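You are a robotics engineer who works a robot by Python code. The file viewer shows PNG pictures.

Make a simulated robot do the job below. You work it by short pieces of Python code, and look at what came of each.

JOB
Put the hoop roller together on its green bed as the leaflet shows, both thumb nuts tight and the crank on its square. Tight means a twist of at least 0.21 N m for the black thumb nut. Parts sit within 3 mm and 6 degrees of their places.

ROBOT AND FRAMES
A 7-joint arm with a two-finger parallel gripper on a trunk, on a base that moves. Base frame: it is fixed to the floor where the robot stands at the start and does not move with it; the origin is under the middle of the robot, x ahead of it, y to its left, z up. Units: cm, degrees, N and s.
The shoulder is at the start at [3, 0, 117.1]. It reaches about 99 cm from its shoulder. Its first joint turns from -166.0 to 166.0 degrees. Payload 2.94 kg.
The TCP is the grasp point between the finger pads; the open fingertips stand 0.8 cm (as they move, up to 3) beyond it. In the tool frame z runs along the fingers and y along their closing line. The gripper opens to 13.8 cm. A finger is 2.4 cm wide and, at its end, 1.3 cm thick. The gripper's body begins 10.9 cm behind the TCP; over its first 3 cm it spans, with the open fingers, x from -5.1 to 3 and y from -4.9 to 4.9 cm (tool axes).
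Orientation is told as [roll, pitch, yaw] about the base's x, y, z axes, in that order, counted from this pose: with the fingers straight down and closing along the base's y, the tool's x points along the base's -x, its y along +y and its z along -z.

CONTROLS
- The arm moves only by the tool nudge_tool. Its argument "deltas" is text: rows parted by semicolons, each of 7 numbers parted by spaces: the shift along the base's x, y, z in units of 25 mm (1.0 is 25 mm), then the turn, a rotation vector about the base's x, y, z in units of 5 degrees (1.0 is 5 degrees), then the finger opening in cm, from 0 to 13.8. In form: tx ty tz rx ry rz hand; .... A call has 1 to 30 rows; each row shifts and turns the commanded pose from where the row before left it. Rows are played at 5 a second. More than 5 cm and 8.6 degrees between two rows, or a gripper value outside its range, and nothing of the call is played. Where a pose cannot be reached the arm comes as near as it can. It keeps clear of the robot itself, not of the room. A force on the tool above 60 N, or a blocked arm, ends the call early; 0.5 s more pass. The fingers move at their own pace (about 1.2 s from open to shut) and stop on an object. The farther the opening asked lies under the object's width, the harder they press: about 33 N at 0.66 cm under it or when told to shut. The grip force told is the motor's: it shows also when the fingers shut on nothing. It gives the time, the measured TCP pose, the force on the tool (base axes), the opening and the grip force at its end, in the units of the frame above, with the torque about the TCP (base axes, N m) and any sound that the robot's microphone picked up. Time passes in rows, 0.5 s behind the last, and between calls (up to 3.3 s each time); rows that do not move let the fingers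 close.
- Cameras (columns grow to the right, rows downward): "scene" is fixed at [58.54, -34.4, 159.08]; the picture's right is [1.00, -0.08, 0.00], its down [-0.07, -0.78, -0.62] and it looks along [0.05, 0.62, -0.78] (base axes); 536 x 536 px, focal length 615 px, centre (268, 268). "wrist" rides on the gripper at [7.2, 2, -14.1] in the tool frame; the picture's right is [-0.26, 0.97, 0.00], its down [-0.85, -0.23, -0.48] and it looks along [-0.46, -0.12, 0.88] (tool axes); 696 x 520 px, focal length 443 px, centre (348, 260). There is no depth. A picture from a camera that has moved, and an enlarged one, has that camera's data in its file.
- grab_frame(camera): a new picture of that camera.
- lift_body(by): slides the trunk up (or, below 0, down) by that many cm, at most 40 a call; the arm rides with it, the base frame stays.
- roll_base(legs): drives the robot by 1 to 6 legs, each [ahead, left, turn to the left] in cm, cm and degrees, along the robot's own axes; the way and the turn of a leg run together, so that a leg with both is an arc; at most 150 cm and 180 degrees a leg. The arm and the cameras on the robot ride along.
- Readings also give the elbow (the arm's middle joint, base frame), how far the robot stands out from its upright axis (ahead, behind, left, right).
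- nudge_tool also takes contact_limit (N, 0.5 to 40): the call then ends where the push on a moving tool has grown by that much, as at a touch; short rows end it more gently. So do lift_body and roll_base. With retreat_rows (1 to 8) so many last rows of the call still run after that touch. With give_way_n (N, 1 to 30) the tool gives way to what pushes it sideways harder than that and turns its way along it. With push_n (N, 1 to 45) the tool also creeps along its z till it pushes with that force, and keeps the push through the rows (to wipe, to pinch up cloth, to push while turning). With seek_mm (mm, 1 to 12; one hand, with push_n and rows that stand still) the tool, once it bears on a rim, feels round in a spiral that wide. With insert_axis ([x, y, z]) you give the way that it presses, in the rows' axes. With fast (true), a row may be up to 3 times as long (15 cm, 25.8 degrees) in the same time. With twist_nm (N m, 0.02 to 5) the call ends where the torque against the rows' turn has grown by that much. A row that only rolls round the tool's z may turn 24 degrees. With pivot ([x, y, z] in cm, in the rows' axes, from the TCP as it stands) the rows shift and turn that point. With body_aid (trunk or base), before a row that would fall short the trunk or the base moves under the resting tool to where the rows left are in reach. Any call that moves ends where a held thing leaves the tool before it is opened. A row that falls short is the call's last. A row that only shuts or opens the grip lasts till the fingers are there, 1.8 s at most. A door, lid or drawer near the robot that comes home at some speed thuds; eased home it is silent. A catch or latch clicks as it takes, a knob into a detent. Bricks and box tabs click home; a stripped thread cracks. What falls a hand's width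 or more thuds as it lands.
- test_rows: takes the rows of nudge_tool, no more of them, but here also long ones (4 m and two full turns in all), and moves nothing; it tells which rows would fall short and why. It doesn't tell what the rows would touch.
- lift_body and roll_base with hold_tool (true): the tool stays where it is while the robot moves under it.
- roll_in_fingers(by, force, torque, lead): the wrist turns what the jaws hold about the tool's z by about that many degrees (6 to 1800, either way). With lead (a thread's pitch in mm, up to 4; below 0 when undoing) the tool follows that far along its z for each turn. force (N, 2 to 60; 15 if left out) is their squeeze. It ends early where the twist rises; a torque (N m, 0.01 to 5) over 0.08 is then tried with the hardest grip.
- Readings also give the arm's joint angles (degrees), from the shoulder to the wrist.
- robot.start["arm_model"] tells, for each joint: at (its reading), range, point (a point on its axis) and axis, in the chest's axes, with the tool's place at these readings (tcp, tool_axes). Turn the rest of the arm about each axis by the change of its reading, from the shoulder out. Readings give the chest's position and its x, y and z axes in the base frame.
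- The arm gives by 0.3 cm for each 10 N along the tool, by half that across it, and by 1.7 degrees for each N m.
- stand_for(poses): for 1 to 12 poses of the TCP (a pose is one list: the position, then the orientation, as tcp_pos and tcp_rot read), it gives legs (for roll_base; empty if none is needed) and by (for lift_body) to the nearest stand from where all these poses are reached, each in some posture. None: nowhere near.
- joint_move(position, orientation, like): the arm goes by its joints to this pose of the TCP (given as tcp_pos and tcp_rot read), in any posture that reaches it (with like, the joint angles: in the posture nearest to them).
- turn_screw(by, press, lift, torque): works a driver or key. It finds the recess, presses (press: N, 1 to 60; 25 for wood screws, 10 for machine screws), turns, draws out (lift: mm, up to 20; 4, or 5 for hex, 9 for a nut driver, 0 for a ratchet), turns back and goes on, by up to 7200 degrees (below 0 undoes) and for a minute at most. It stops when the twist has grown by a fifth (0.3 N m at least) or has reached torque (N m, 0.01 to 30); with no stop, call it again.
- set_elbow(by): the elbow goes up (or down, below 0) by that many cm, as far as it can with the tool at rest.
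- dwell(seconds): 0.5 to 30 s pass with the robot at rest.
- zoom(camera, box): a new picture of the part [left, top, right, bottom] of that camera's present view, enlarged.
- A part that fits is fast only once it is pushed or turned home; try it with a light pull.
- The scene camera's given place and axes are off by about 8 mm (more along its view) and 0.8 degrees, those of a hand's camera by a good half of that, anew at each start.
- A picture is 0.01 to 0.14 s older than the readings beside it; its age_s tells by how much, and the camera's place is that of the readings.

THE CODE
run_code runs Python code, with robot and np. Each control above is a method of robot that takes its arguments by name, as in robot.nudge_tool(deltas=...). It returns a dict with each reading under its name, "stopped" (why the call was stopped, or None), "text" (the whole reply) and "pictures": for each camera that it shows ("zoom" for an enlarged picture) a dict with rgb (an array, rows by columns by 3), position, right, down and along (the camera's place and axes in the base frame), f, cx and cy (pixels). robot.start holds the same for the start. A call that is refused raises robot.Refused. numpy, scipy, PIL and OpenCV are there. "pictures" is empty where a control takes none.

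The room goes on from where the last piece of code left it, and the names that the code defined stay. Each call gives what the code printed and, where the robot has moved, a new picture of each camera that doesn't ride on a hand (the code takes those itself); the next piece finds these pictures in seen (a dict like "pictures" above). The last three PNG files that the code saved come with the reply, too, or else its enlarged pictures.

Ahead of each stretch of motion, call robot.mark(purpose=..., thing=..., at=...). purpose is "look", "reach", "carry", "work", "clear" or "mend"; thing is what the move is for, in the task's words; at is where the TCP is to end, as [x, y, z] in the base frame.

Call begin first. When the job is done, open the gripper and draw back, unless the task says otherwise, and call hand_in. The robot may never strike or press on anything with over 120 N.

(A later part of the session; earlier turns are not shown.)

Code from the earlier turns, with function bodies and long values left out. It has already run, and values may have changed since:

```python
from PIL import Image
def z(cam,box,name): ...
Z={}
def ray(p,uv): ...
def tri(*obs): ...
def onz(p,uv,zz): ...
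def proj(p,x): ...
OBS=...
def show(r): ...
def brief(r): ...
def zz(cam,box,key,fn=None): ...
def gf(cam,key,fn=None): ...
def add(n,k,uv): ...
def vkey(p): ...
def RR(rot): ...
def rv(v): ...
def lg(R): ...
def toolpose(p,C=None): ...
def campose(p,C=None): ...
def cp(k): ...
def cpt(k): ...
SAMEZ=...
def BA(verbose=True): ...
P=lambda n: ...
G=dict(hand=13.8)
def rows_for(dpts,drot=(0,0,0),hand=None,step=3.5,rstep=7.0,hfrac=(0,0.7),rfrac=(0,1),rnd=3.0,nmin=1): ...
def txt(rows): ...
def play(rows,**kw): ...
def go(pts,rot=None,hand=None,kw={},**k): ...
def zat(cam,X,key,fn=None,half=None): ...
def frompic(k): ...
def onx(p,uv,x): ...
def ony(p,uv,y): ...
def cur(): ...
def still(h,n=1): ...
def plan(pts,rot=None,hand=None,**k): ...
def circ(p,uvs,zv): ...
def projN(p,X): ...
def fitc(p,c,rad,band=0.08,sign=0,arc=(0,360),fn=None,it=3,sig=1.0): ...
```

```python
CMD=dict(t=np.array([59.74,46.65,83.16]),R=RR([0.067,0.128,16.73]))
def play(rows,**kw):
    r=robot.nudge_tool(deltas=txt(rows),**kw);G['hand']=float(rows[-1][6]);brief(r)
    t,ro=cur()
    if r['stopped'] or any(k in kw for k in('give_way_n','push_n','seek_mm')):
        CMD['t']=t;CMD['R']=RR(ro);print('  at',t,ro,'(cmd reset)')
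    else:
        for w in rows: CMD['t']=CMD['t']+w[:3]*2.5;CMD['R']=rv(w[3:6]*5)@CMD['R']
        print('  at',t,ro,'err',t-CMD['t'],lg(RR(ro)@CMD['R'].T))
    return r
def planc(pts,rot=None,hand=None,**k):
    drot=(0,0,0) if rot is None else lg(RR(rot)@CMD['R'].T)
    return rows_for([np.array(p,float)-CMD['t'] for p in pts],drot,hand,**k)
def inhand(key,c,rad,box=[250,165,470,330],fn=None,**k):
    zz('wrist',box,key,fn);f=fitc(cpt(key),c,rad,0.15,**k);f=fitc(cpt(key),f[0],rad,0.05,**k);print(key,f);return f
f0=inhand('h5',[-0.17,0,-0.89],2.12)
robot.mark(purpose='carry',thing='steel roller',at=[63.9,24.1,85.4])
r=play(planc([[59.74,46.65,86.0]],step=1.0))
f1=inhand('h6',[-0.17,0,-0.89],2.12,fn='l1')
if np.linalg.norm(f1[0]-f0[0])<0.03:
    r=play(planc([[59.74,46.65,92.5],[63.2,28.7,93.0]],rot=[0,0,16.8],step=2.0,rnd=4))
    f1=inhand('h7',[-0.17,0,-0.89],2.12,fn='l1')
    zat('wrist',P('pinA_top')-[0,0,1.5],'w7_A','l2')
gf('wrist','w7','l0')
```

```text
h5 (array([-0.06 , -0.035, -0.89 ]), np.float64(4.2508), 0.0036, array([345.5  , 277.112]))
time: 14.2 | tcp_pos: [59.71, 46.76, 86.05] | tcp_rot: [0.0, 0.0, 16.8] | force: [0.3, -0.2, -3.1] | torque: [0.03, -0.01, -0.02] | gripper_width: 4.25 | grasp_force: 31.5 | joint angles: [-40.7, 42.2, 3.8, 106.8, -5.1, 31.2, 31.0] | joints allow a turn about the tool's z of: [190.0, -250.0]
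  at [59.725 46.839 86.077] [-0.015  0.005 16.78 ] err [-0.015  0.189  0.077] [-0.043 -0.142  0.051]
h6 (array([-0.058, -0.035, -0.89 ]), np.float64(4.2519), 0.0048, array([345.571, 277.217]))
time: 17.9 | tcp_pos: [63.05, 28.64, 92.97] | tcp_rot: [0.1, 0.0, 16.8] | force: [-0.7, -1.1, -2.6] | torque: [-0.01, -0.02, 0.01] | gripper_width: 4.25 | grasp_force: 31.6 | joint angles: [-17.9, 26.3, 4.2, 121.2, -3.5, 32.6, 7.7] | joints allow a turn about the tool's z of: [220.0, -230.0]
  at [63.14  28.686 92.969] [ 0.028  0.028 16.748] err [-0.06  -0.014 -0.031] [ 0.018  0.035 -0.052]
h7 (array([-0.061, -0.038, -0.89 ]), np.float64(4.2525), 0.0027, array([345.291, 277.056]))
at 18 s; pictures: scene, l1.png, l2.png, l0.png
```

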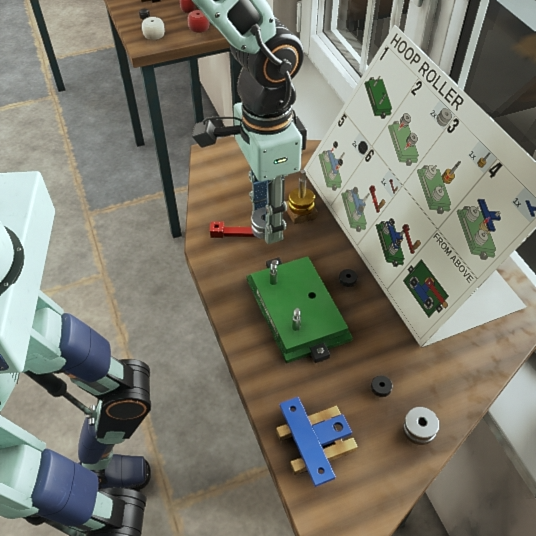

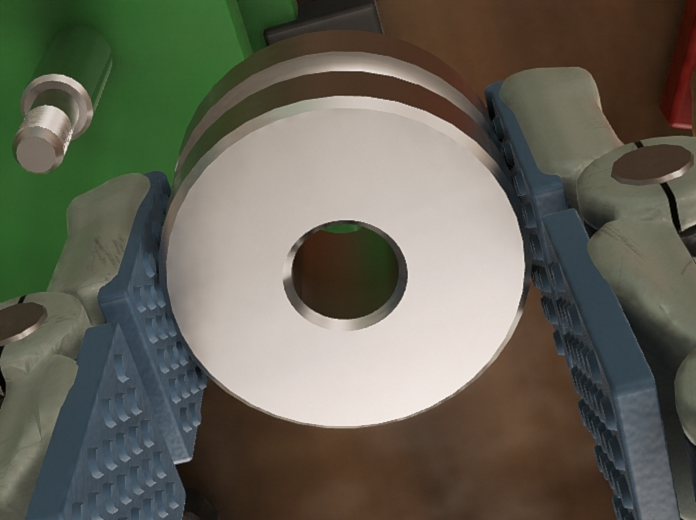

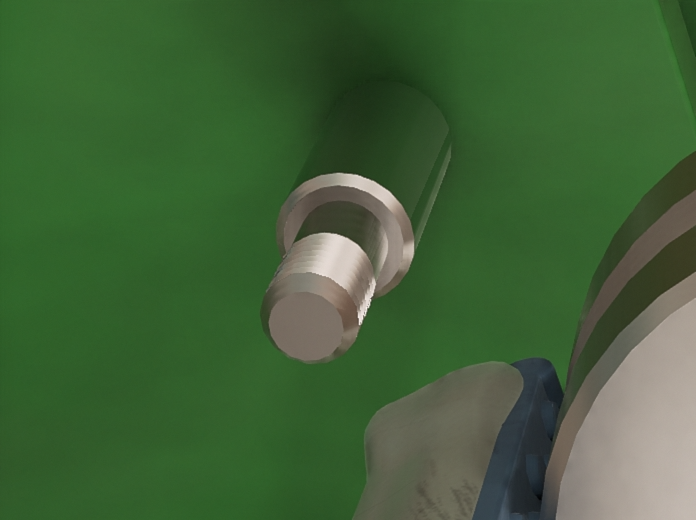

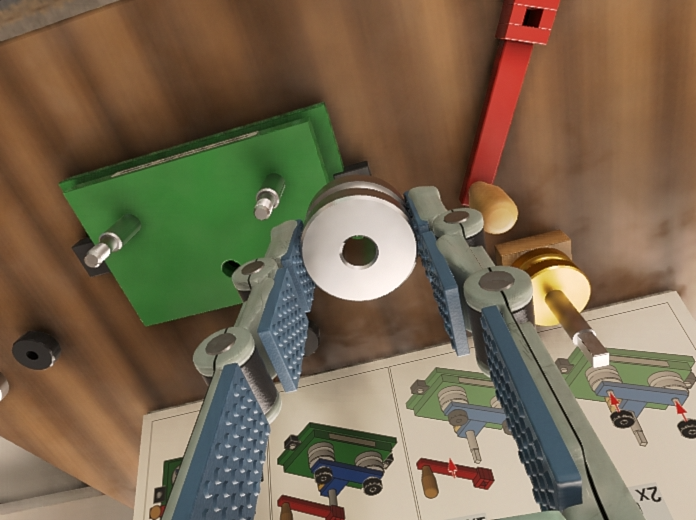

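```python
def auto(n,key,rad,band=0.12,fn=None,half=None,**k):
    zat('wrist',P(n),key,half=half)
    f=fitc(cp(key),P(n),rad,band,**k);f=fitc(cp(key),f[0],rad,0.04,fn=fn,**k);print(n,f,f[0]-P(n));add(n,key,f[3]);return f
f=fitc(cp('w7_A'),onz(cp('w7_A'),(305.5,326.5),P('pinA_top')[2]),0.3,0.04);print(f);add('pinA_top','w7_A',f[3])
zat('wrist',P('pinB_top')-[0,0,1.5],'w7_B','l0')
zat('wrist',P('sq'),'w7_sq','l1')
zat('wrist',P('nut2'),'w7_n2','l2')
```

```text
(array([63.703, 23.972, 86.786]), np.float64(0.6003), 0.0019, array([306.147, 326.609]))
at 18 s; pictures: l0.png, l1.png, l2.png
```

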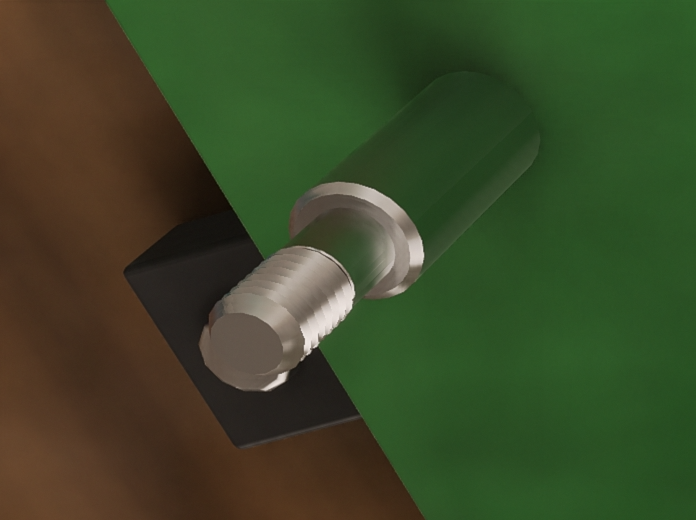

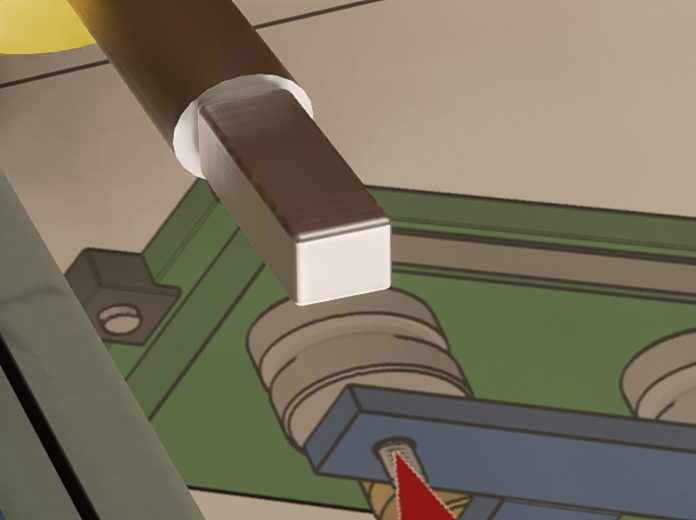

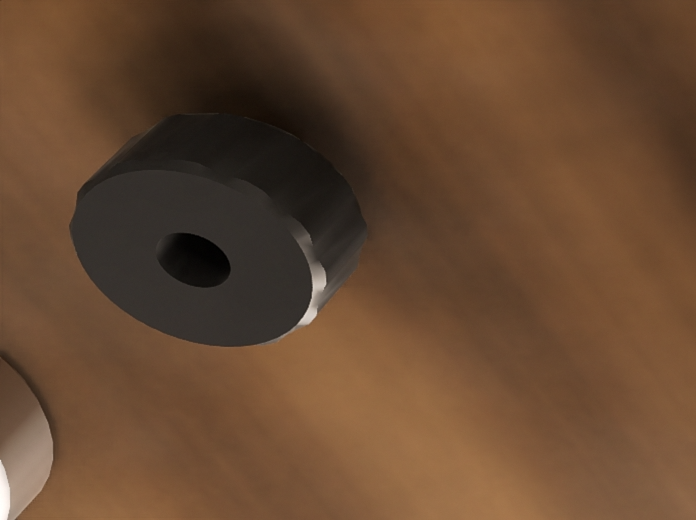

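```python
f=fitc(cp('w7_B'),onz(cp('w7_B'),(245.5,345),P('pinB_top')[2]),0.3,0.03);print(f);add('pinB_top','w7_B',f[3])
add('sq','w7_sq',(343.5,263.5));add('nut2','w7_n2',(194,260))
BA()
for k,cs in [('w7_sq',[(296,240),(390,223),(391.5,288),(298,306)]),('w4_brass',[(303,457),(352,450),(363,485),(315,493.5)]),('w1_brass',[(526,438),(568,415),(586,451),(545,475)])]:
    X=np.array([onz(cp(k),uv,P('sq')[2]) for uv in cs]);d=np.roll(X,-1,0)-X
    print(k,np.linalg.norm(d,axis=1),np.degrees(np.arctan2(d[:,1],d[:,0]))%90)
d=P('pinA_top')-P('pinB_top');print(np.linalg.norm(d),np.degrees(np.arctan2(d[1],d[0]))-90)
d=P('pl_A')-P('pl_B');print(np.linalg.norm(d),np.degrees(np.arctan2(d[1],d[0]))-90)
```

```text
(array([66.384, 15.143, 86.785]), np.float64(0.6003), 0.0037, array([246.452, 343.653]))
cost 61.9 325 142
w [-0.227 -0.456 -0.279  0.119  0.147 -0.473] [0.051 0.032 0.095 0.079 0.112 0.087]
wt [ 0.073 -0.036  0.017 -0.005  0.039 -0.065]
s [-0.143 -0.236  0.226  0.123  0.129  0.375] g [1.179 6.95  0.798 3.366]
[60.97 40.78 93.12  0.5   0.1  17.3 ] [ 0.052  0.003 -0.001  0.071  0.033 -0.016]
[ 63.58  31.42 115.12   0.     0.1   -0.2 ] [-0.008  0.044  0.012  0.017 -0.104  0.016]
[ 41.45  17.84 115.15   0.     0.     0.  ] [-0.065 -0.01   0.031 -0.003 -0.026 -0.036]
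[57.23 58.72 91.07 -0.1  -0.3  16.7 ] [ 0.001 -0.094 -0.004 -0.034 -0.037 -0.028]
[63.05 28.64 92.97  0.1   0.   16.8 ] [ 0.03   0.085 -0.04  -0.048  0.03  -0.033]
pinA_top [63.694 24.065 86.84 ] [0.063 0.041 0.105]
pinB_top [66.359 15.27  86.84 ] [0.072 0.052 0.105]
hole [69.395 21.042 82.237] [0.077 0.051 0.113]
c_farL [60.158 26.036 82.238] [0.068 0.046 0.113]
c_farR [69.721 28.915 82.237] [0.076 0.048 0.113]
c_nearR [74.066 14.589 82.238] [0.093 0.064 0.113]
c_nearL [64.539 11.734 82.238] [0.081 0.059 0.113]
scrB [69.53  11.66  81.356] [0.088 0.061 0.122]
nut1 [75.837 24.992 81.421] [0.087 0.054 0.121]
nut2 [77.474  5.402 81.42 ] [0.102 0.073 0.121]
r2 [81.532 -1.008 82.358] [0.121 0.081 0.133]
pl_A [64.52   2.403 82.008] [0.089 0.067 0.124]
pl_B [67.197 -6.388 82.008] [0.101 0.082 0.124]
pl_C [70.249 -0.649 82.008] [0.098 0.074 0.124]
sq [69.999 41.024 89.751] [0.062 0.041 0.106]
scrA [64.297 28.85  81.356] [0.073 0.047 0.123]
pl_c1 [66.286 -8.057 82.008] [0.101 0.084 0.124]
pl_c2 [68.919 -7.282 82.008] [0.103 0.084 0.124]
pl_c3 [65.454  4.131 82.008] [0.088 0.065 0.124]
pl_c4 [62.781  3.398 82.007] [0.086 0.067 0.124]
pl_t1 [71.985 -1.538 82.008] [0.101 0.076 0.124]
pl_t2 [71.183  1.062 82.008] [0.098 0.072 0.124]
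r1 [57.548 58.265 82.358] [0.068 0.054 0.133]
bl1 [67.279 42.508 81.424] [0.071 0.045 0.117]
bl2 [68.541 38.277 81.425] [0.071 0.046 0.117]
r1b [59.54  46.773 82.358] [0.064 0.05  0.133]
h1 [53.858 36.309 81.681] [0.058 0.039 0.124]
h2 [54.065 38.483 81.681] [0.058 0.04  0.123]
h3 [56.24  38.24  81.681] [0.059 0.039 0.123]
h4 [56.021 36.083 81.681] [0.059 0.039 0.124]
big tool w1_fL [-5.348  1.175] [-0.047  0.01 ]
big tool w1_fL [-5.23  -5.334] [-0.049 -0.05 ]
big tool w1_fL [ 3.657 -0.681] [ 0.027 -0.005]
big tool w1_fL [5.291 6.833] [0.041 0.053]
big tool w1_fR [ 6.107 -3.358] [ 0.048 -0.026]
big tool w1_fR [  6.217 -10.758] [ 0.052 -0.091]
big tool w1_fR [-4.601  1.967] [-0.029  0.012]
big tool w1_fR [-3.926  7.565] [-0.027  0.052]
w7_sq [0.749 0.725 0.756 0.74 ] [15.022 17.761 16.169 17.169]
w4_brass [0.741 0.723 0.743 0.757] [11.933 15.819 14.61  15.557]
w1_brass [0.767 0.732 0.766 0.761] [15.161 16.572 17.289 16.675]
9.190453462199743 16.86126338198021
9.189008936466829 16.93140567876874
at 18 s; pictures: none, as the robot has not moved
```

```python
YAW=16.9
tg=P('pinA_top')-RR([0,0,16.8])@np.array([-0.08,-0.035,0])
r=play(planc([[tg[0],tg[1],92.2],[tg[0],tg[1],90.5]],step=1.6,rnd=2))
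t,ro=cur();e=tg[:2]-t[:2];print('off',e)
if np.linalg.norm(e)<0.15:
    c=CMD['t'][:2]+0.6*e
    r=play(planc([[c[0],c[1],89.5],[c[0],c[1],85.3]],step=0.6),contact_limit=8)
gf('wrist','w8','l0');zat('scene',P('pinA_top')-[0,0,2],'s8','l1')
```

```text
time: 19.4 | tcp_pos: [63.74, 24.16, 90.48] | tcp_rot: [-0.2, 0.0, 16.9] | force: [0.0, 0.4, -3.2] | torque: [0.0, -0.02, -0.02] | gripper_width: 4.25 | grasp_force: 31.7 | joint angles: [-12.2, 28.9, 3.6, 123.1, -3.8, 28.1, 1.6] | joints allow a turn about the tool's z of: [230.0, -230.0]
  at [63.733 24.186 90.483] [-0.116 -0.046 16.821] err [-0.028  0.064 -0.017] [-0.098 -0.078  0.021]
off [ 0.028 -0.064]
time: 22.2 | tcp_pos: [63.79, 24.14, 85.65] | tcp_rot: [-0.1, -0.1, 16.9] | force: [0.0, 1.0, 2.7] | torque: [0.06, 0.05, 0.02] | gripper_width: 4.25 | grasp_force: 31.7 | joint angles: [-12.7, 36.3, 2.7, 122.3, -4.5, 21.4, 2.0] | joints allow a turn about the tool's z of: [230.0, -230.0]
  at [63.805 24.152 85.629] [-0.055 -0.069 16.825] err [0.029 0.069 0.329] [-0.033 -0.082  0.025]
at 22 s; pictures: scene, l0.png, l1.png
```

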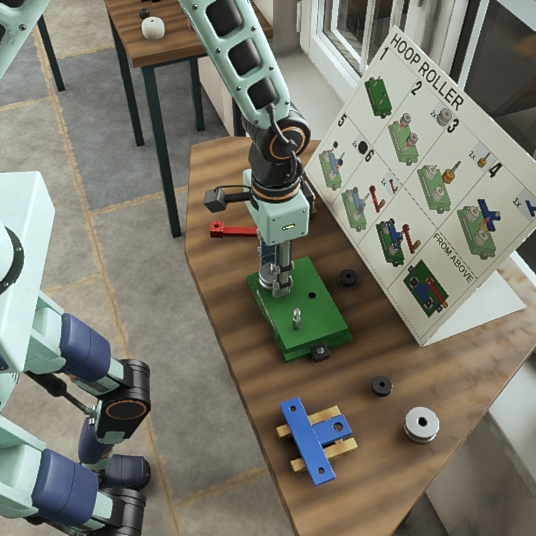

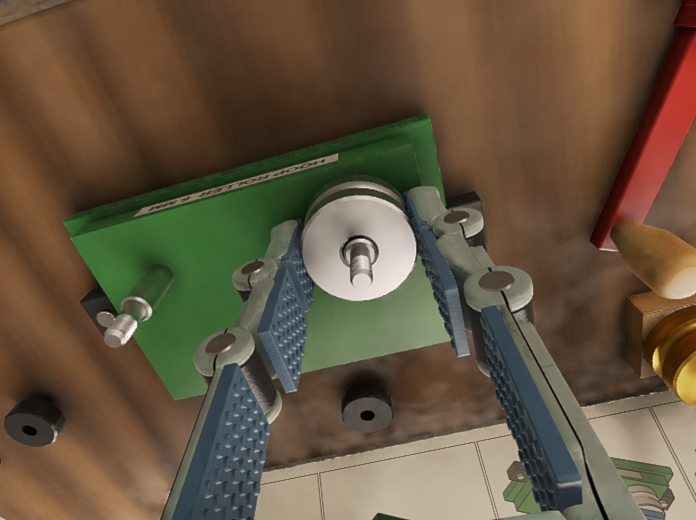

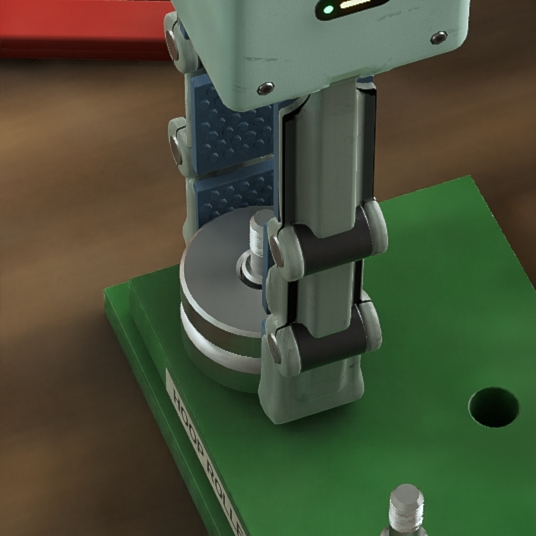

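```python
auto('pinA_top','w8_A',0.3,band=0.08);auto('pinB_top','w8_B',0.3,band=0.08,fn='l0');auto('nut1','w8_n1',0.42,band=0.2);auto('nut2','w8_n2',0.42,band=0.2)
BA(False);print([(n,P(n)) for n in ['pinA_top','pinB_top','hole','r2','nut1','nut2']])
robot.mark(purpose='clear',thing='steel roller',at=[63.8,24.1,92.5])
c=CMD['t'].copy()
r=play(np.vstack([still(6.6),planc([[c[0],c[1],89.0]],hand=6.6,step=2.5,hfrac=(0,0.01))]))
robot.mark(purpose='reach',thing='second steel roller',at=[81.5,-1.0,83.2])
q=P('r2')
r=play(planc([[c[0],c[1],93.5],[q[0],q[1],92.5],[q[0],q[1],87.0]],rot=[0,0,16.8],step=3.2,rnd=4))
zat('wrist',q,'w9_r2','l1',half=85);gf('wrist','w9','l2')
f=fitc(cp('w9_r2'),q,2.12,0.2);f=fitc(cp('w9_r2'),f[0],2.12,0.05);print(f,f[0]-q)
```

```text
pinA_top (array([63.732, 24.127, 86.84 ]), np.float64(0.6033), 0.002, array([358.326, 265.514])) [0.038 0.061 0.   ]
pinB_top (array([66.458, 15.253, 86.84 ]), np.float64(0.6035), 0.002, array([347.116, 273.129])) [ 0.099 -0.017  0.   ]
nut1 (array([75.965, 25.071, 81.421]), np.float64(0.87), 0.0019, array([356.893, 269.728])) [0.128 0.079 0.   ]
nut2 (array([77.67 ,  5.317, 81.42 ]), np.float64(0.8705), 0.0021, array([175.974, 272.652])) [ 0.197 -0.085  0.   ]
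cost 64.9 345 148
w [-0.228 -0.461 -0.281  0.132  0.144 -0.463] [0.049 0.031 0.094 0.074 0.101 0.08 ]
wt [ 0.084 -0.035  0.013  0.008  0.049 -0.091]
s [-0.135 -0.146  0.159  0.135  0.117  0.401] g [1.179 6.95  0.798 3.364]
big tool w1_fL [-5.485  1.216] [-0.048  0.011]
big tool w1_fL [-5.316 -5.142] [-0.05  -0.048]
big tool w1_fL [ 3.679 -0.768] [ 0.027 -0.006]
big tool w1_fL [5.358 6.899] [0.042 0.054]
big tool w1_fR [ 6.229 -3.253] [ 0.049 -0.026]
big tool w1_fR [  6.287 -10.521] [ 0.053 -0.089]
big tool w1_fR [-4.511  1.95 ] [-0.029  0.012]
big tool w1_fR [-3.909  7.66 ] [-0.027  0.053]
[('pinA_top', array([63.678, 24.097, 86.892])), ('pinB_top', array([66.352, 15.309, 86.893])), ('hole', array([69.377, 21.076, 82.293])), ('r2', array([81.506, -0.94 , 82.418])), ('nut1', array([75.811, 25.028, 81.488])), ('nut2', array([77.45 ,  5.456, 81.487]))]
time: 24.1 | tcp_pos: [63.73, 24.13, 88.77] | tcp_rot: [-0.1, 0.0, 16.9] | force: [-0.1, 0.3, -0.2] | torque: [-0.02, 0.0, -0.01] | gripper_width: 6.6 | grasp_force: 0.1 | joint angles: [-12.2, 31.2, 3.3, 123.1, -4.0, 25.8, 1.7] | joints allow a turn about the tool's z of: [230.0, -230.0]
  at [63.721 24.116 88.862] [-0.036 -0.07  16.846] err [-0.056  0.033 -0.138] [-0.014 -0.077  0.046]
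time: 28.1 | tcp_pos: [81.35, -0.97, 86.9] | tcp_rot: [-0.1, 0.0, 16.9] | force: [-0.7, -0.1, 0.0] | torque: [0.01, 0.0, -0.02] | gripper_width: 6.6 | grasp_force: 0.0 | joint angles: [16.3, 52.7, 2.7, 81.6, -3.1, 45.7, -29.5] | joints allow a turn about the tool's z of: [240.0, -170.0]
  at [81.363 -0.971 86.955] [-0.025  0.021 16.818] err [-0.143 -0.031 -0.045] [-0.03   0.012  0.018]
(array([81.528, -0.986, 82.418]), np.float64(4.2704), 0.0091, array([344.327, 260.34 ])) [ 0.022 -0.046  0.   ]
at 28 s; pictures: scene, l0.png, l1.png, l2.png
```

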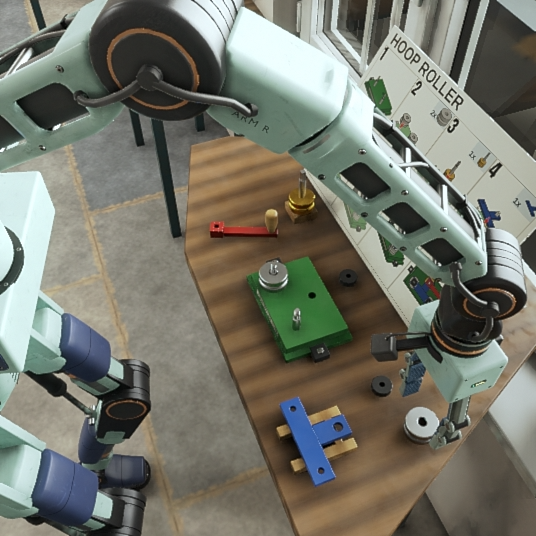

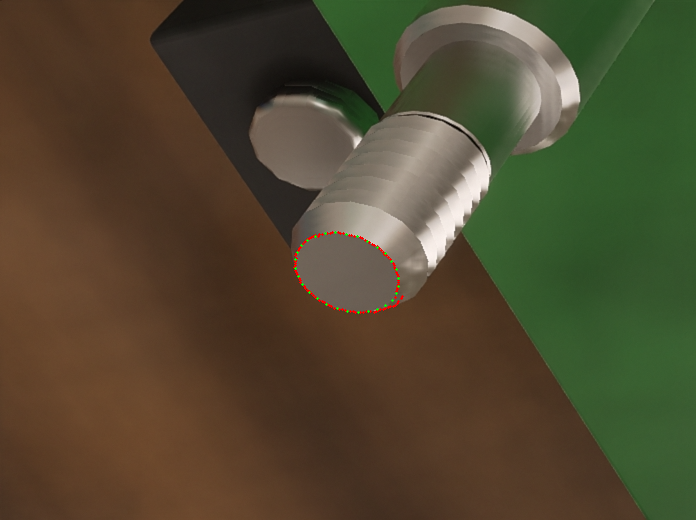

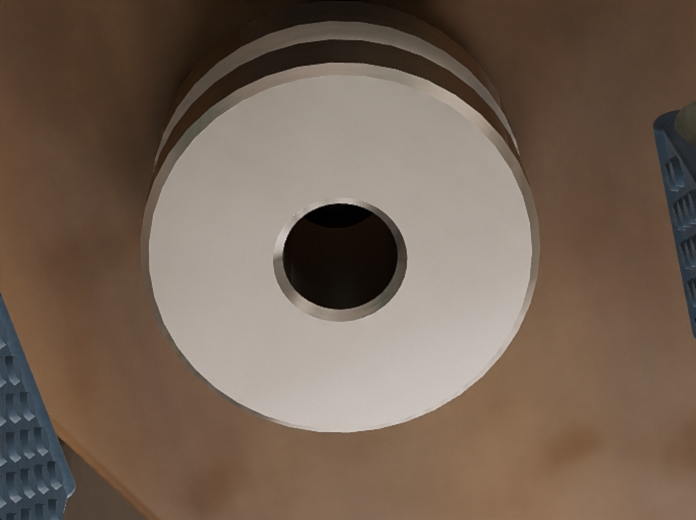

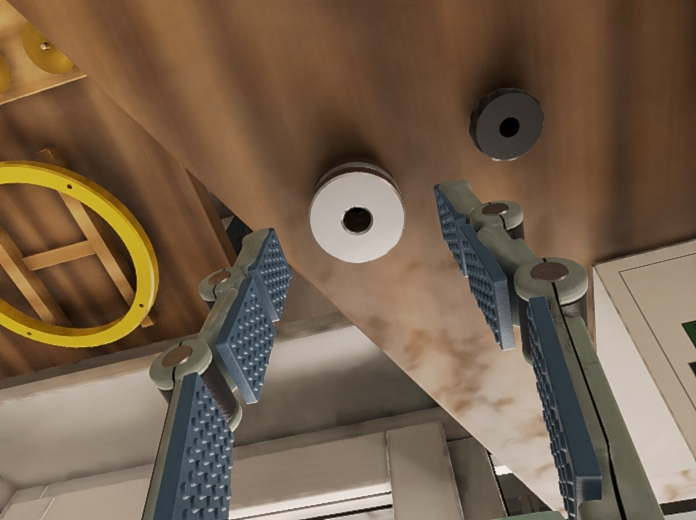

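```python
f=fitc(cp('w9_r2'),f[0],0.745,0.06);f=fitc(cp('w9_r2'),f[0],0.745,0.04);print(f);add('r2','w9_r2',f[3])
auto('nut2','w9_n2',0.43,band=0.15)
q=f[0]
r=play(np.vstack([planc([[q[0]+0.1,q[1]+0.02,85.5],[q[0]+0.1,q[1]+0.02,83.22]],step=1.4),still(3.2)]))
f0=inhand('h10',[-0.05,0,-0.82],2.12)
robot.mark(purpose='carry',thing='second steel roller',at=[66.4,15.3,85.6])
r=play(planc([[CMD['t'][0],CMD['t'][1],92.5],[69.3,12.0,92.5]],step=2.0,rnd=4))
f1=inhand('h11',[-0.05,0,-0.82],2.12,fn='l1');gf('wrist','w11','l0')
```

```text
(array([81.537, -1.031, 82.418]), np.float64(1.4686), 0.0016, array([340.187, 260.988]))
nut2 (array([77.485,  5.336, 81.487]), np.float64(0.8647), 0.001, array([332.834, 266.31 ])) [ 0.036 -0.12   0.   ]
time: 29.9 | tcp_pos: [81.68, -0.86, 83.25] | tcp_rot: [-0.2, 0.0, 16.9] | force: [0.5, 0.0, -0.8] | torque: [0.01, 0.02, -0.02] | gripper_width: 4.28 | grasp_force: 33.2 | joint angles: [16.0, 57.3, 2.6, 79.9, -3.3, 42.9, -29.2] | joints allow a turn about the tool's z of: [240.0, -170.0]
  at [81.714 -0.867 83.17 ] [-0.142  0.038 16.791] err [ 0.077  0.144 -0.05 ] [-0.147 -0.004 -0.009]
h10 (array([-0.04 , -0.034, -0.82 ]), np.float64(4.2692), 0.0081, array([346.114, 281.363]))
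time: 34.0 | tcp_pos: [69.23, 12.0, 92.51] | tcp_rot: [-0.2, 0.1, 16.9] | force: [0.3, 0.2, -2.8] | torque: [-0.02, 0.02, 0.02] | gripper_width: 4.28 | grasp_force: 32.7 | joint angles: [4.9, 30.6, 3.3, 114.3, -3.1, 35.2, -16.6] | joints allow a turn about the tool's z of: [240.0, -200.0]
  at [69.28  12.07  92.533] [-0.133  0.102 16.838] err [-0.02   0.07   0.033] [-0.157  0.06   0.038]
h11 (array([-0.051, -0.035, -0.82 ]), np.float64(4.2547), 0.0038, array([345.803, 280.565]))
at 34 s; pictures: scene, l1.png, l0.png
```

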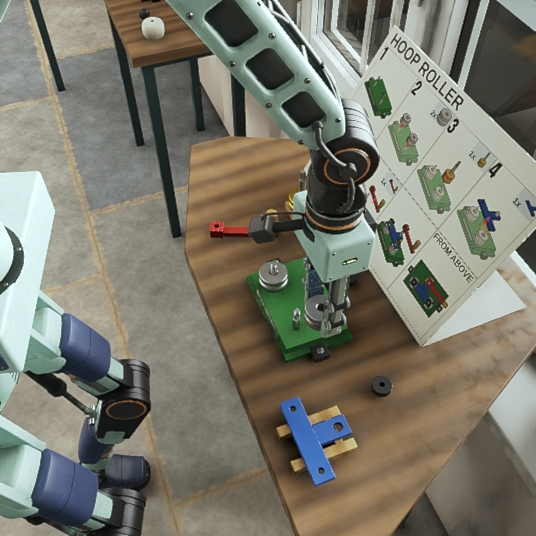

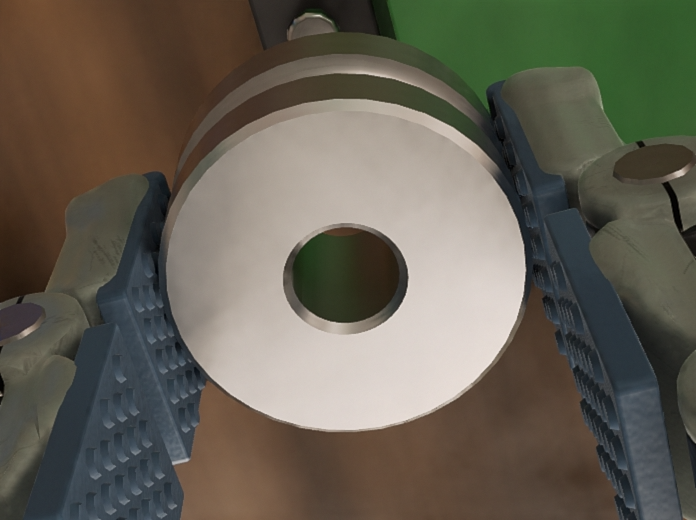

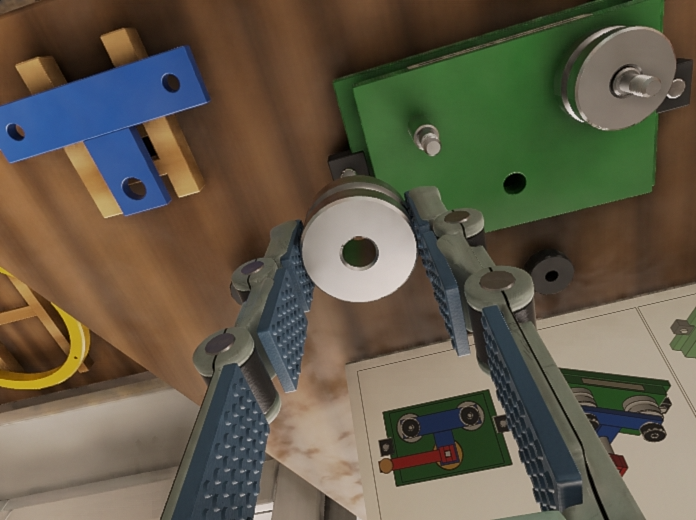

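```python
auto('pinA_top','w11_A',0.3,band=0.08);auto('pinB_top','w11_B',0.3,band=0.08);auto('hole','w11_h',0.64,band=0.15);auto('nut1','w11_n1',0.43,band=0.15)
auto('pl_A','w11_pA',0.45,band=0.15);auto('pl_B','w11_pB',0.45,band=0.15);auto('pl_C','w11_pC',0.65,band=0.15)
Image.fromarray(np.vstack([np.hstack([Z[k]['rgb'][::2,::2] for k in ks]) for ks in (['w11_A','w11_B','w11_h'],['w11_pA','w11_pB','w11_pC'])])).save('l0.png')
zz('wrist',[0,20,270,225],'w11_plate','l1')
import io,contextlib
def BAq(names):
    b=io.StringIO()
    with contextlib.redirect_stdout(b): BA(False)
    print('\n'.join(l for l in b.getvalue().split('\n') if l and not l.startswith('big tool')))
    for n in names: print(n,P(n))
BAq(['pinA_top','pinB_top','hole','r2','nut1','nut2','pl_A','pl_B','pl_C','sq'])
tg=P('pinB_top')-RR([0,0,16.8])@np.array([-0.06,-0.035,0])
assert np.linalg.norm(tg[:2]-[66.4,15.35])<0.12
r=play(planc([[tg[0],tg[1]-0.05,92.0],[tg[0],tg[1]-0.05,90.6]],step=1.6,rnd=2))
t,ro=cur();e=tg[:2]-t[:2];print('off',e)
if np.linalg.norm(e)<0.15:
    c=CMD['t'][:2]+0.6*e
    r=play(planc([[c[0],c[1],89.5],[c[0],c[1],85.4]],step=0.6),contact_limit=8)
gf('wrist','w12','l2')
```

```text
pinA_top (array([63.665, 23.984, 86.892]), np.float64(0.5986), 0.003, array([442.018, 256.989])) [-0.013 -0.113  0.   ]
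pinB_top (array([66.353, 15.199, 86.893]), np.float64(0.5972), 0.0015, array([332.377, 260.058])) [ 0.001 -0.111  0.   ]
hole (array([69.378, 20.932, 82.293]), np.float64(1.2984), 0.0069, array([329.954, 261.275])) [ 0.001 -0.144  0.   ]
nut1 (array([75.792, 24.898, 81.488]), np.float64(0.8624), 0.002, array([334.697, 258.036])) [-0.019 -0.13   0.   ]
pl_A (array([64.546,  2.298, 82.065]), np.float64(0.9168), 0.004, array([330.03 , 263.861])) [ 0.028 -0.16   0.   ]
pl_B (array([67.237, -6.504, 82.064]), np.float64(0.9096), 0.0048, array([ 94.9  , 264.321])) [ 0.043 -0.184  0.   ]
pl_C (array([70.288, -0.748, 82.064]), np.float64(1.3521), 0.0063, array([331.997, 264.473])) [ 0.047 -0.161  0.   ]
cost 71.1 387 160
w [-0.231 -0.46  -0.293  0.126  0.117 -0.47 ] [0.047 0.027 0.091 0.065 0.094 0.062]
wt [ 0.11  -0.026  0.035  0.043  0.055 -0.126]
s [-0.136 -0.249  0.274  0.108  0.091  0.418] g [1.179 6.947 0.798 3.359]
pinA_top [63.695 24.071 86.87 ]
pinB_top [66.375 15.275 86.87 ]
hole [69.418 21.029 82.247]
r2 [81.572 -1.012 82.379]
nut1 [75.849 24.997 81.45 ]
nut2 [77.51   5.388 81.449]
pl_A [64.556  2.386 82.027]
pl_B [67.237 -6.406 82.026]
pl_C [70.292 -0.663 82.026]
sq [69.993 41.018 89.764]
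time: 35.4 | tcp_pos: [66.36, 15.33, 90.57] | tcp_rot: [-0.1, 0.0, 16.9] | force: [0.0, -0.3, -2.3] | torque: [0.01, -0.02, -0.01] | gripper_width: 4.28 | grasp_force: 32.7 | joint angles: [0.5, 30.1, 3.2, 120.4, -3.4, 29.7, -11.8] | joints allow a turn about the tool's z of: [240.0, -210.0]
  at [66.333 15.393 90.607] [-0.074  0.01  16.844] err [-0.089  0.117  0.007] [-0.073 -0.012  0.044]
off [ 0.089 -0.067]
time: 38.1 | tcp_pos: [66.61, 15.43, 85.48] | tcp_rot: [-0.1, 0.0, 16.9] | force: [-0.7, 0.3, 2.7] | torque: [0.02, 0.09, -0.02] | gripper_width: 4.28 | grasp_force: 32.8 | joint angles: [-0.2, 37.5, 2.5, 119.5, -4.0, 23.1, -11.2] | joints allow a turn about the tool's z of: [240.0, -210.0]
  at [66.53  15.412 85.493] [-0.091  0.007 16.871] err [0.054 0.177 0.093] [-0.089 -0.02   0.071]
at 38 s; pictures: scene, l0.png, l1.png, l2.png
```

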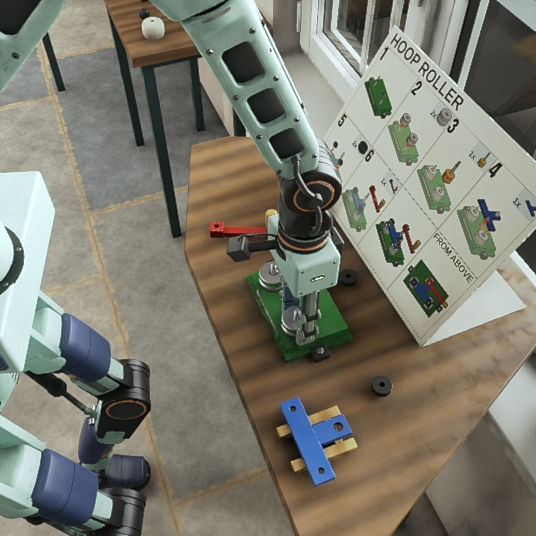

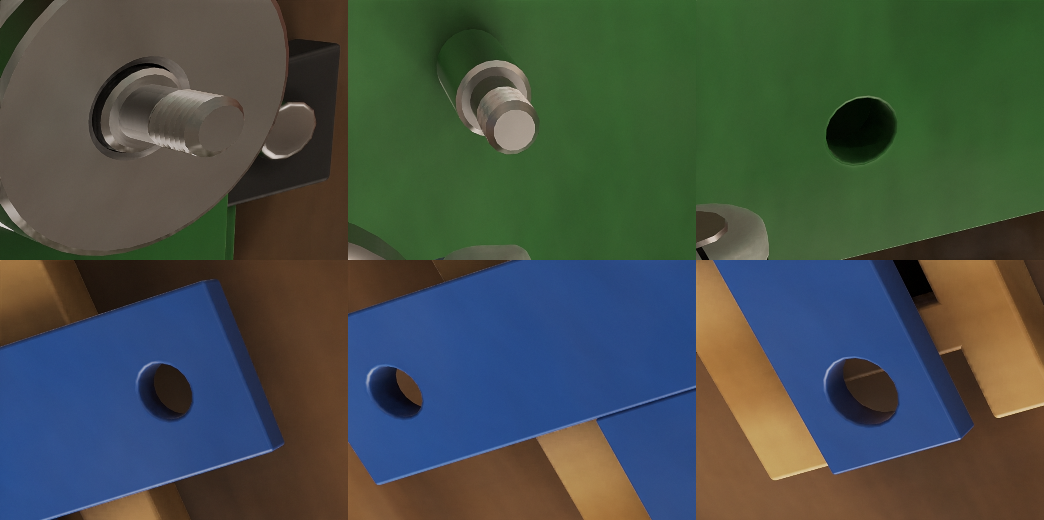

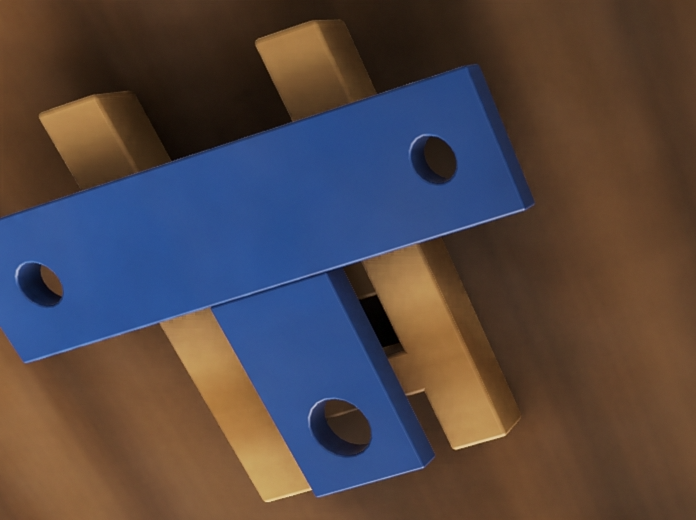

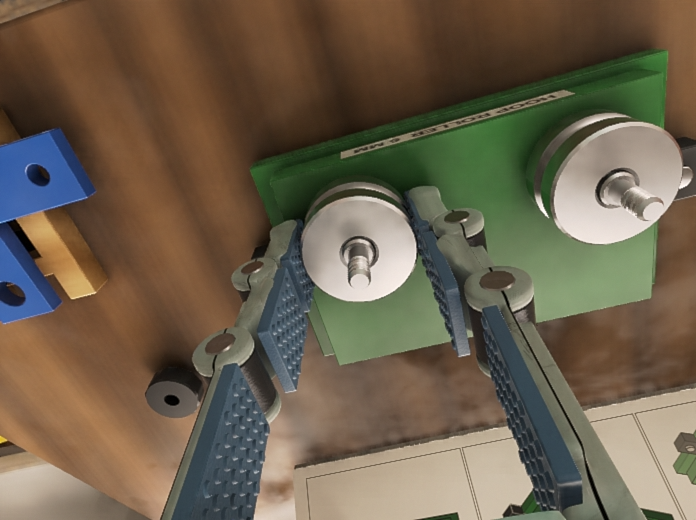

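```python
auto('pinA_top','w12_A',0.3,band=0.08);auto('pinB_top','w12_B',0.3,band=0.08);auto('nut2','w12_n2',0.43,band=0.15);auto('pl_A','w12_pA',0.45,band=0.15)
robot.mark(purpose='clear',thing='second steel roller',at=[66.4,15.3,89.5])
c=CMD['t'].copy()
r=play(np.vstack([still(6.4),planc([[c[0],c[1],89.5]],hand=6.4,step=2.5,hfrac=(0,0.01))]))
q=P('sq')
robot.mark(purpose='reach',thing='brass roller',at=[70.0,41.0,84.7])
r=play(planc([[c[0],c[1],95.0],[q[0],q[1]-0.08,95.5],[q[0],q[1]-0.08,88.5]],step=3.2,rnd=3.5))
zat('wrist',q-[0,0,4],'w13_b','l1',half=125);gf('wrist','w13','l0')
f=fitc(cp('w13_b'),[q[0],q[1],83.83],2.12,0.2);f=fitc(cp('w13_b'),f[0],2.12,0.05);print(f,f[0]-q)
```

```text
pinA_top (array([63.763, 24.108, 86.87 ]), np.float64(0.6011), 0.003, array([442.715, 271.909])) [0.068 0.037 0.   ]
pinB_top (array([66.454, 15.338, 86.87 ]), np.float64(0.6017), 0.002, array([357.786, 271.955])) [0.079 0.063 0.   ]
nut2 (array([77.614,  5.468, 81.449]), np.float64(0.865), 0.001, array([358.833, 267.883])) [0.104 0.08  0.   ]
pl_A (array([64.673,  2.453, 82.027]), np.float64(0.9096), 0.0042, array([229.027, 275.564])) [0.117 0.067 0.   ]
time: 40.0 | tcp_pos: [66.43, 15.16, 89.44] | tcp_rot: [-0.1, 0.0, 16.9] | force: [-0.3, 0.2, -0.9] | torque: [0.02, 0.02, -0.02] | gripper_width: 6.47 | grasp_force: 0.0 | joint angles: [0.7, 31.7, 3.2, 120.4, -3.6, 27.9, -11.8] | joints allow a turn about the tool's z of: [240.0, -210.0]
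  at [66.395 15.127 89.451] [-0.056 -0.025 16.864] err [-0.081 -0.108 -0.049] [-0.046 -0.04   0.064]
time: 43.6 | tcp_pos: [69.99, 40.89, 88.38] | tcp_rot: [-0.2, 0.0, 16.9] | force: [-0.1, -0.4, -0.4] | torque: [0.01, 0.0, -0.02] | gripper_width: 6.47 | grasp_force: 0.0 | joint angles: [-27.6, 44.3, 5.0, 96.4, -5.5, 39.6, 18.4] | joints allow a turn about the tool's z of: [200.0, -230.0]
  at [69.971 40.946 88.436] [-0.128 -0.022 16.897] err [-0.022  0.008 -0.064] [-0.116 -0.059  0.097]
(array([70.035, 41.027, 83.83 ]), np.float64(4.225), 0.0036, array([344.495, 211.984])) [ 0.042  0.009 -5.934]
at 44 s; pictures: scene, l1.png, l0.png
```

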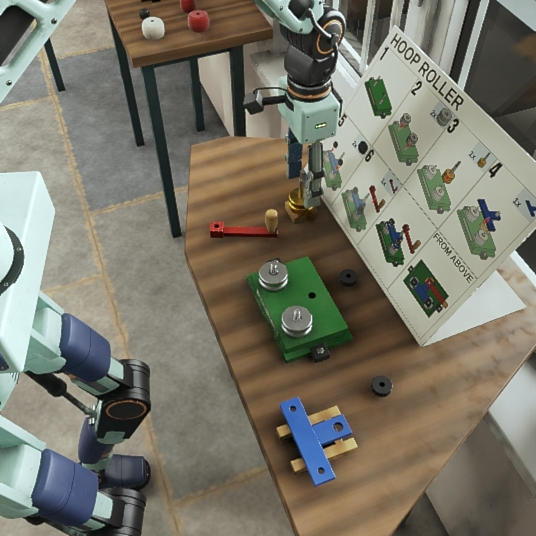

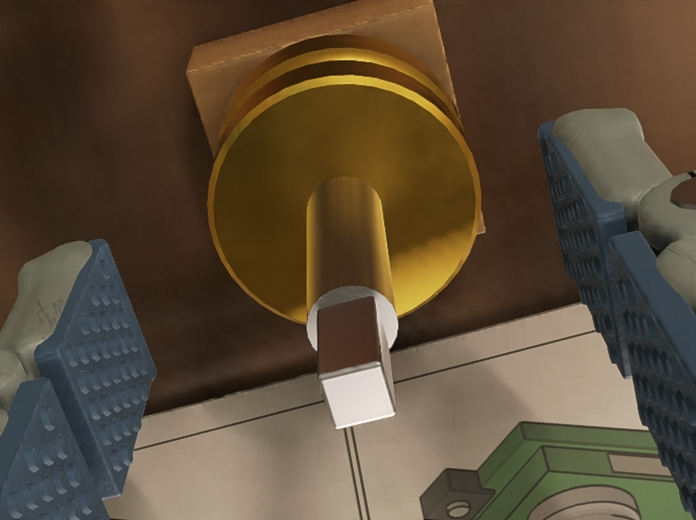

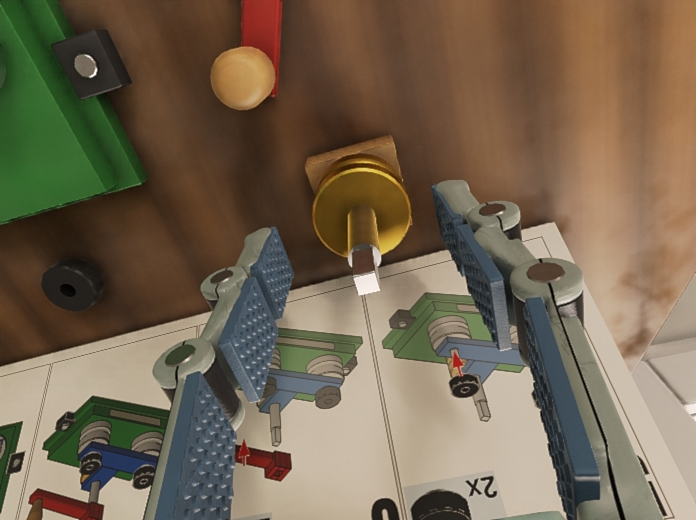

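```python
add('sq','w13_b',(358.5,397));auto('nut1','w13_n1',0.43,band=0.15)
r=play(np.vstack([planc([[70.02,40.99,87],[70.02,40.99,84.68]],step=1.4),still(3.2)]))
BB=[250,165,490,380]
f0=inhand('h14',[-0.03,0,-0.85],2.12,box=BB,fn='l0')
robot.mark(purpose='carry',thing='brass roller',at=[69.45,21.05,85.6])
r=play(planc([[70.02,40.99,87.4]],step=0.8))
f1=inhand('h15',[-0.03,0,-0.85],2.12,box=BB,fn='l1');zat('scene',[70,41,85],'s15','l2')
```

```text
nut1 (array([75.818, 25.01 , 81.45 ]), np.float64(0.8666), 0.001, array([347.627, 256.852])) [-0.032  0.013  0.   ]
time: 45.5 | tcp_pos: [69.98, 41.13, 84.61] | tcp_rot: [-0.1, 0.0, 16.9] | force: [0.6, 0.0, 0.1] | torque: [0.03, -0.01, -0.02] | gripper_width: 4.41 | grasp_force: 33.1 | joint angles: [-28.1, 48.8, 4.5, 95.8, -5.8, 35.7, 18.8] | joints allow a turn about the tool's z of: [200.0, -230.0]
  at [69.986 41.116 84.676] [-0.029 -0.035 16.878] err [-0.034  0.126 -0.004] [-0.017 -0.041  0.078]
h14 (array([ 0.213, -0.051, -0.85 ]), np.float64(4.2875), 0.0041, array([325.454, 229.179]))
time: 46.9 | tcp_pos: [70.05, 41.12, 87.4] | tcp_rot: [-0.2, 0.1, 16.9] | force: [0.1, -0.3, -4.8] | torque: [-0.01, -0.03, 0.0] | gripper_width: 4.41 | grasp_force: 32.7 | joint angles: [-28.0, 45.6, 4.8, 96.2, -5.6, 38.5, 18.7] | joints allow a turn about the tool's z of: [200.0, -230.0]
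  at [70.05  41.193 87.398] [-0.126  0.056 16.845] err [ 0.03   0.203 -0.002] [-0.137  0.017  0.045]
h15 (array([ 0.209, -0.049, -0.85 ]), np.float64(4.2838), 0.003, array([325.501, 228.972]))
at 47 s; pictures: scene, l0.png, l1.png, l2.png
```

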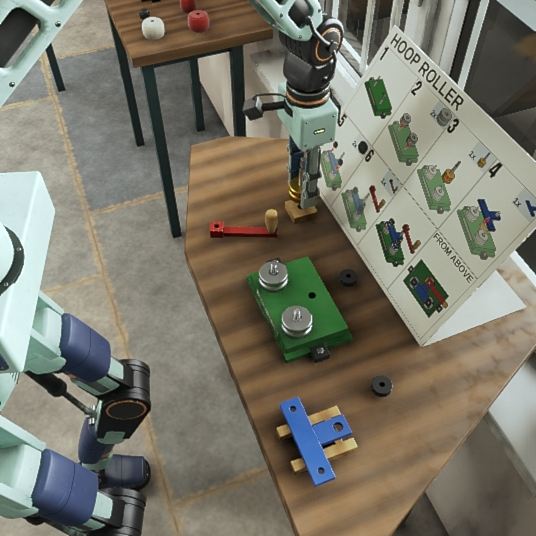

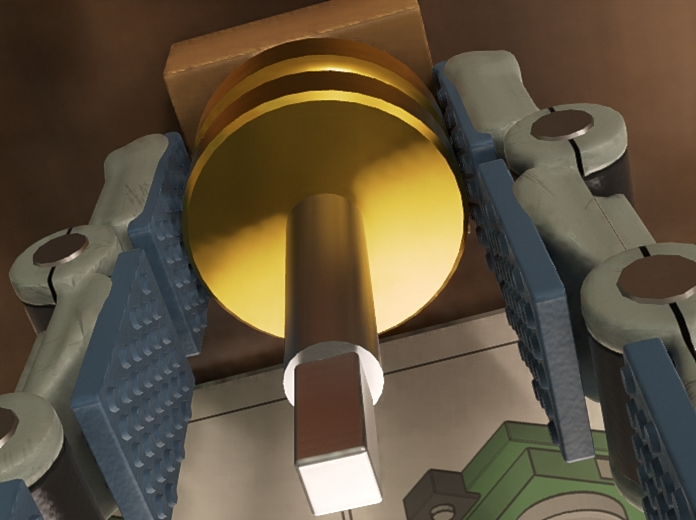

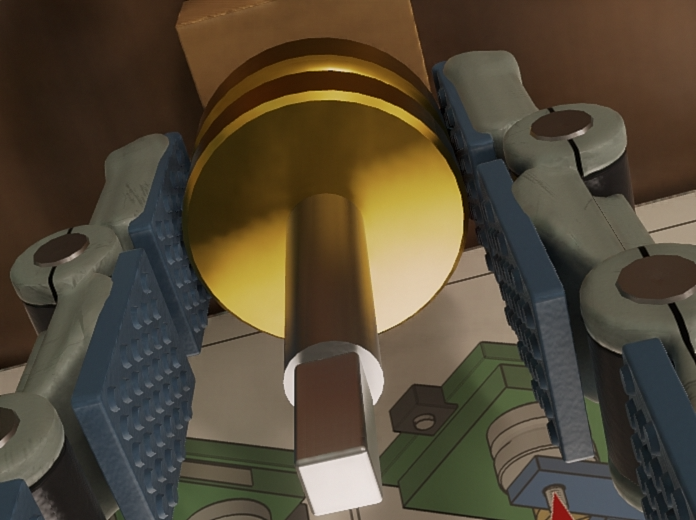

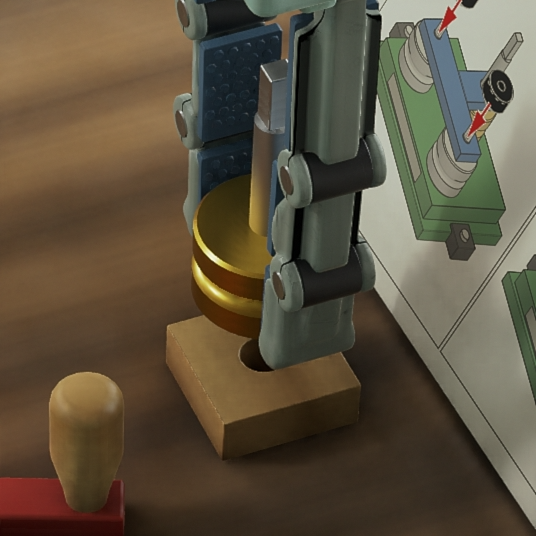

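```python
for k in ['brass','w1_brass','w2_brass','w4_brass','w13_b']:
    f=fitc(cp(k),[70.0,41.02,83.88],2.1,0.07);f=fitc(cp(k),f[0],2.1,0.04);print(k,f);
    if f[1]<4.3: add('btop',k,f[3])
BAq(['btop','sq','bl1','bl2','hole','pinA_top','pinB_top'])
for k in ['brass','w1_brass','w2_brass','w4_brass','w13_b']:
    print(k,fitc(cp(k),P('btop'),2.1,0.04))
for zt in (-0.85,-0.75,-0.65,-0.55):
    c0=onz(cpt('h15'),(325.5,229),zt);print(fitc(cpt('h15'),c0,2.14*(13.84-zt)/(14.69),0.04))
cs=[(298,465),(366,451),(383.5,502),(315.5,516.5)]
for zt in (5.0,5.1,5.2,5.3):
    X=np.array([onz(cpt('h15'),uv,zt) for uv in cs]);d=np.roll(X,-1,0)-X
    print(X.mean(0),np.linalg.norm(d,axis=1),(np.degrees(np.arctan2(d[:,1],d[:,0]))+45)%90-45)
zz('wrist',[300,285,420,375],'h15b','l0')
```

```text
brass (array([70.035, 41.104, 83.88 ]), np.float64(4.3949), 0.0049, array([266.901, 246.579]))
w1_brass (array([70.077, 41.078, 83.88 ]), np.float64(4.2701), 0.0136, array([483.054, 361.222]))
w2_brass (array([70.092, 40.948, 83.88 ]), np.float64(4.3905), 0.0049, array([225.263, 234.309]))
w4_brass (array([70.159, 41.011, 83.88 ]), np.float64(4.2331), 0.0036, array([324.676, 247.434]))
w13_b (array([70.013, 41.024, 83.88 ]), np.float64(4.2115), 0.003, array([344.494, 211.899]))
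cost 78.7 429 175
w [-0.231 -0.47  -0.289  0.154  0.124 -0.449] [0.045 0.026 0.089 0.06  0.088 0.059]
wt [ 0.092 -0.016  0.049  0.06   0.052 -0.133]
s [-0.078 -0.251  0.25   0.117  0.1    0.46 ] g [1.179 6.948 0.799 3.36 ]
btop [69.971 41.029 84.125]
sq [69.981 41.036 89.754]
bl1 [67.267 42.507 81.429]
bl2 [68.536 38.28  81.429]
hole [69.423 21.042 82.237]
pinA_top [63.698 24.08  86.861]
pinB_top [66.383 15.285 86.861]
brass (array([70.024, 40.991, 84.125]), np.float64(4.2262), 0.0156, array([267.703, 243.393]))
w1_brass (array([69.984, 41.043, 84.125]), np.float64(4.2451), 0.0134, array([482.96 , 361.295]))
w2_brass (array([69.956, 41.065, 84.125]), np.float64(4.2004), 0.0085, array([221.817, 238.857]))
w4_brass (array([69.968, 41.017, 84.125]), np.float64(4.1866), 0.0038, array([324.653, 247.466]))
w13_b (array([69.966, 41.028, 84.125]), np.float64(4.1671), 0.0029, array([344.49, 211.95]))
(array([ 0.209, -0.05 , -0.85 ]), np.float64(4.284), 0.003, array([325.5  , 228.969]))
(array([ 0.156, -0.039, -0.75 ]), np.float64(4.2549), 0.003, array([325.499, 228.966]))
(array([ 0.103, -0.028, -0.65 ]), np.float64(4.2256), 0.003, array([325.501, 228.968]))
(array([ 0.051, -0.017, -0.55 ]), np.float64(4.1966), 0.003, array([325.502, 228.968]))
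[ 0.182 -0.036  5.   ] [0.742 0.74  0.766 0.752] [-0.745  1.171  0.229 -0.677]
[ 0.094 -0.018  5.1  ] [0.733 0.731 0.757 0.744] [-0.745  1.171  0.229 -0.677]
[0.007 0.001 5.2  ] [0.725 0.723 0.748 0.735] [-0.745  1.171  0.229 -0.677]
[-0.08   0.019  5.3  ] [0.717 0.714 0.74  0.727] [-0.745  1.171  0.229 -0.677]
at 47 s; pictures: l0.png
```

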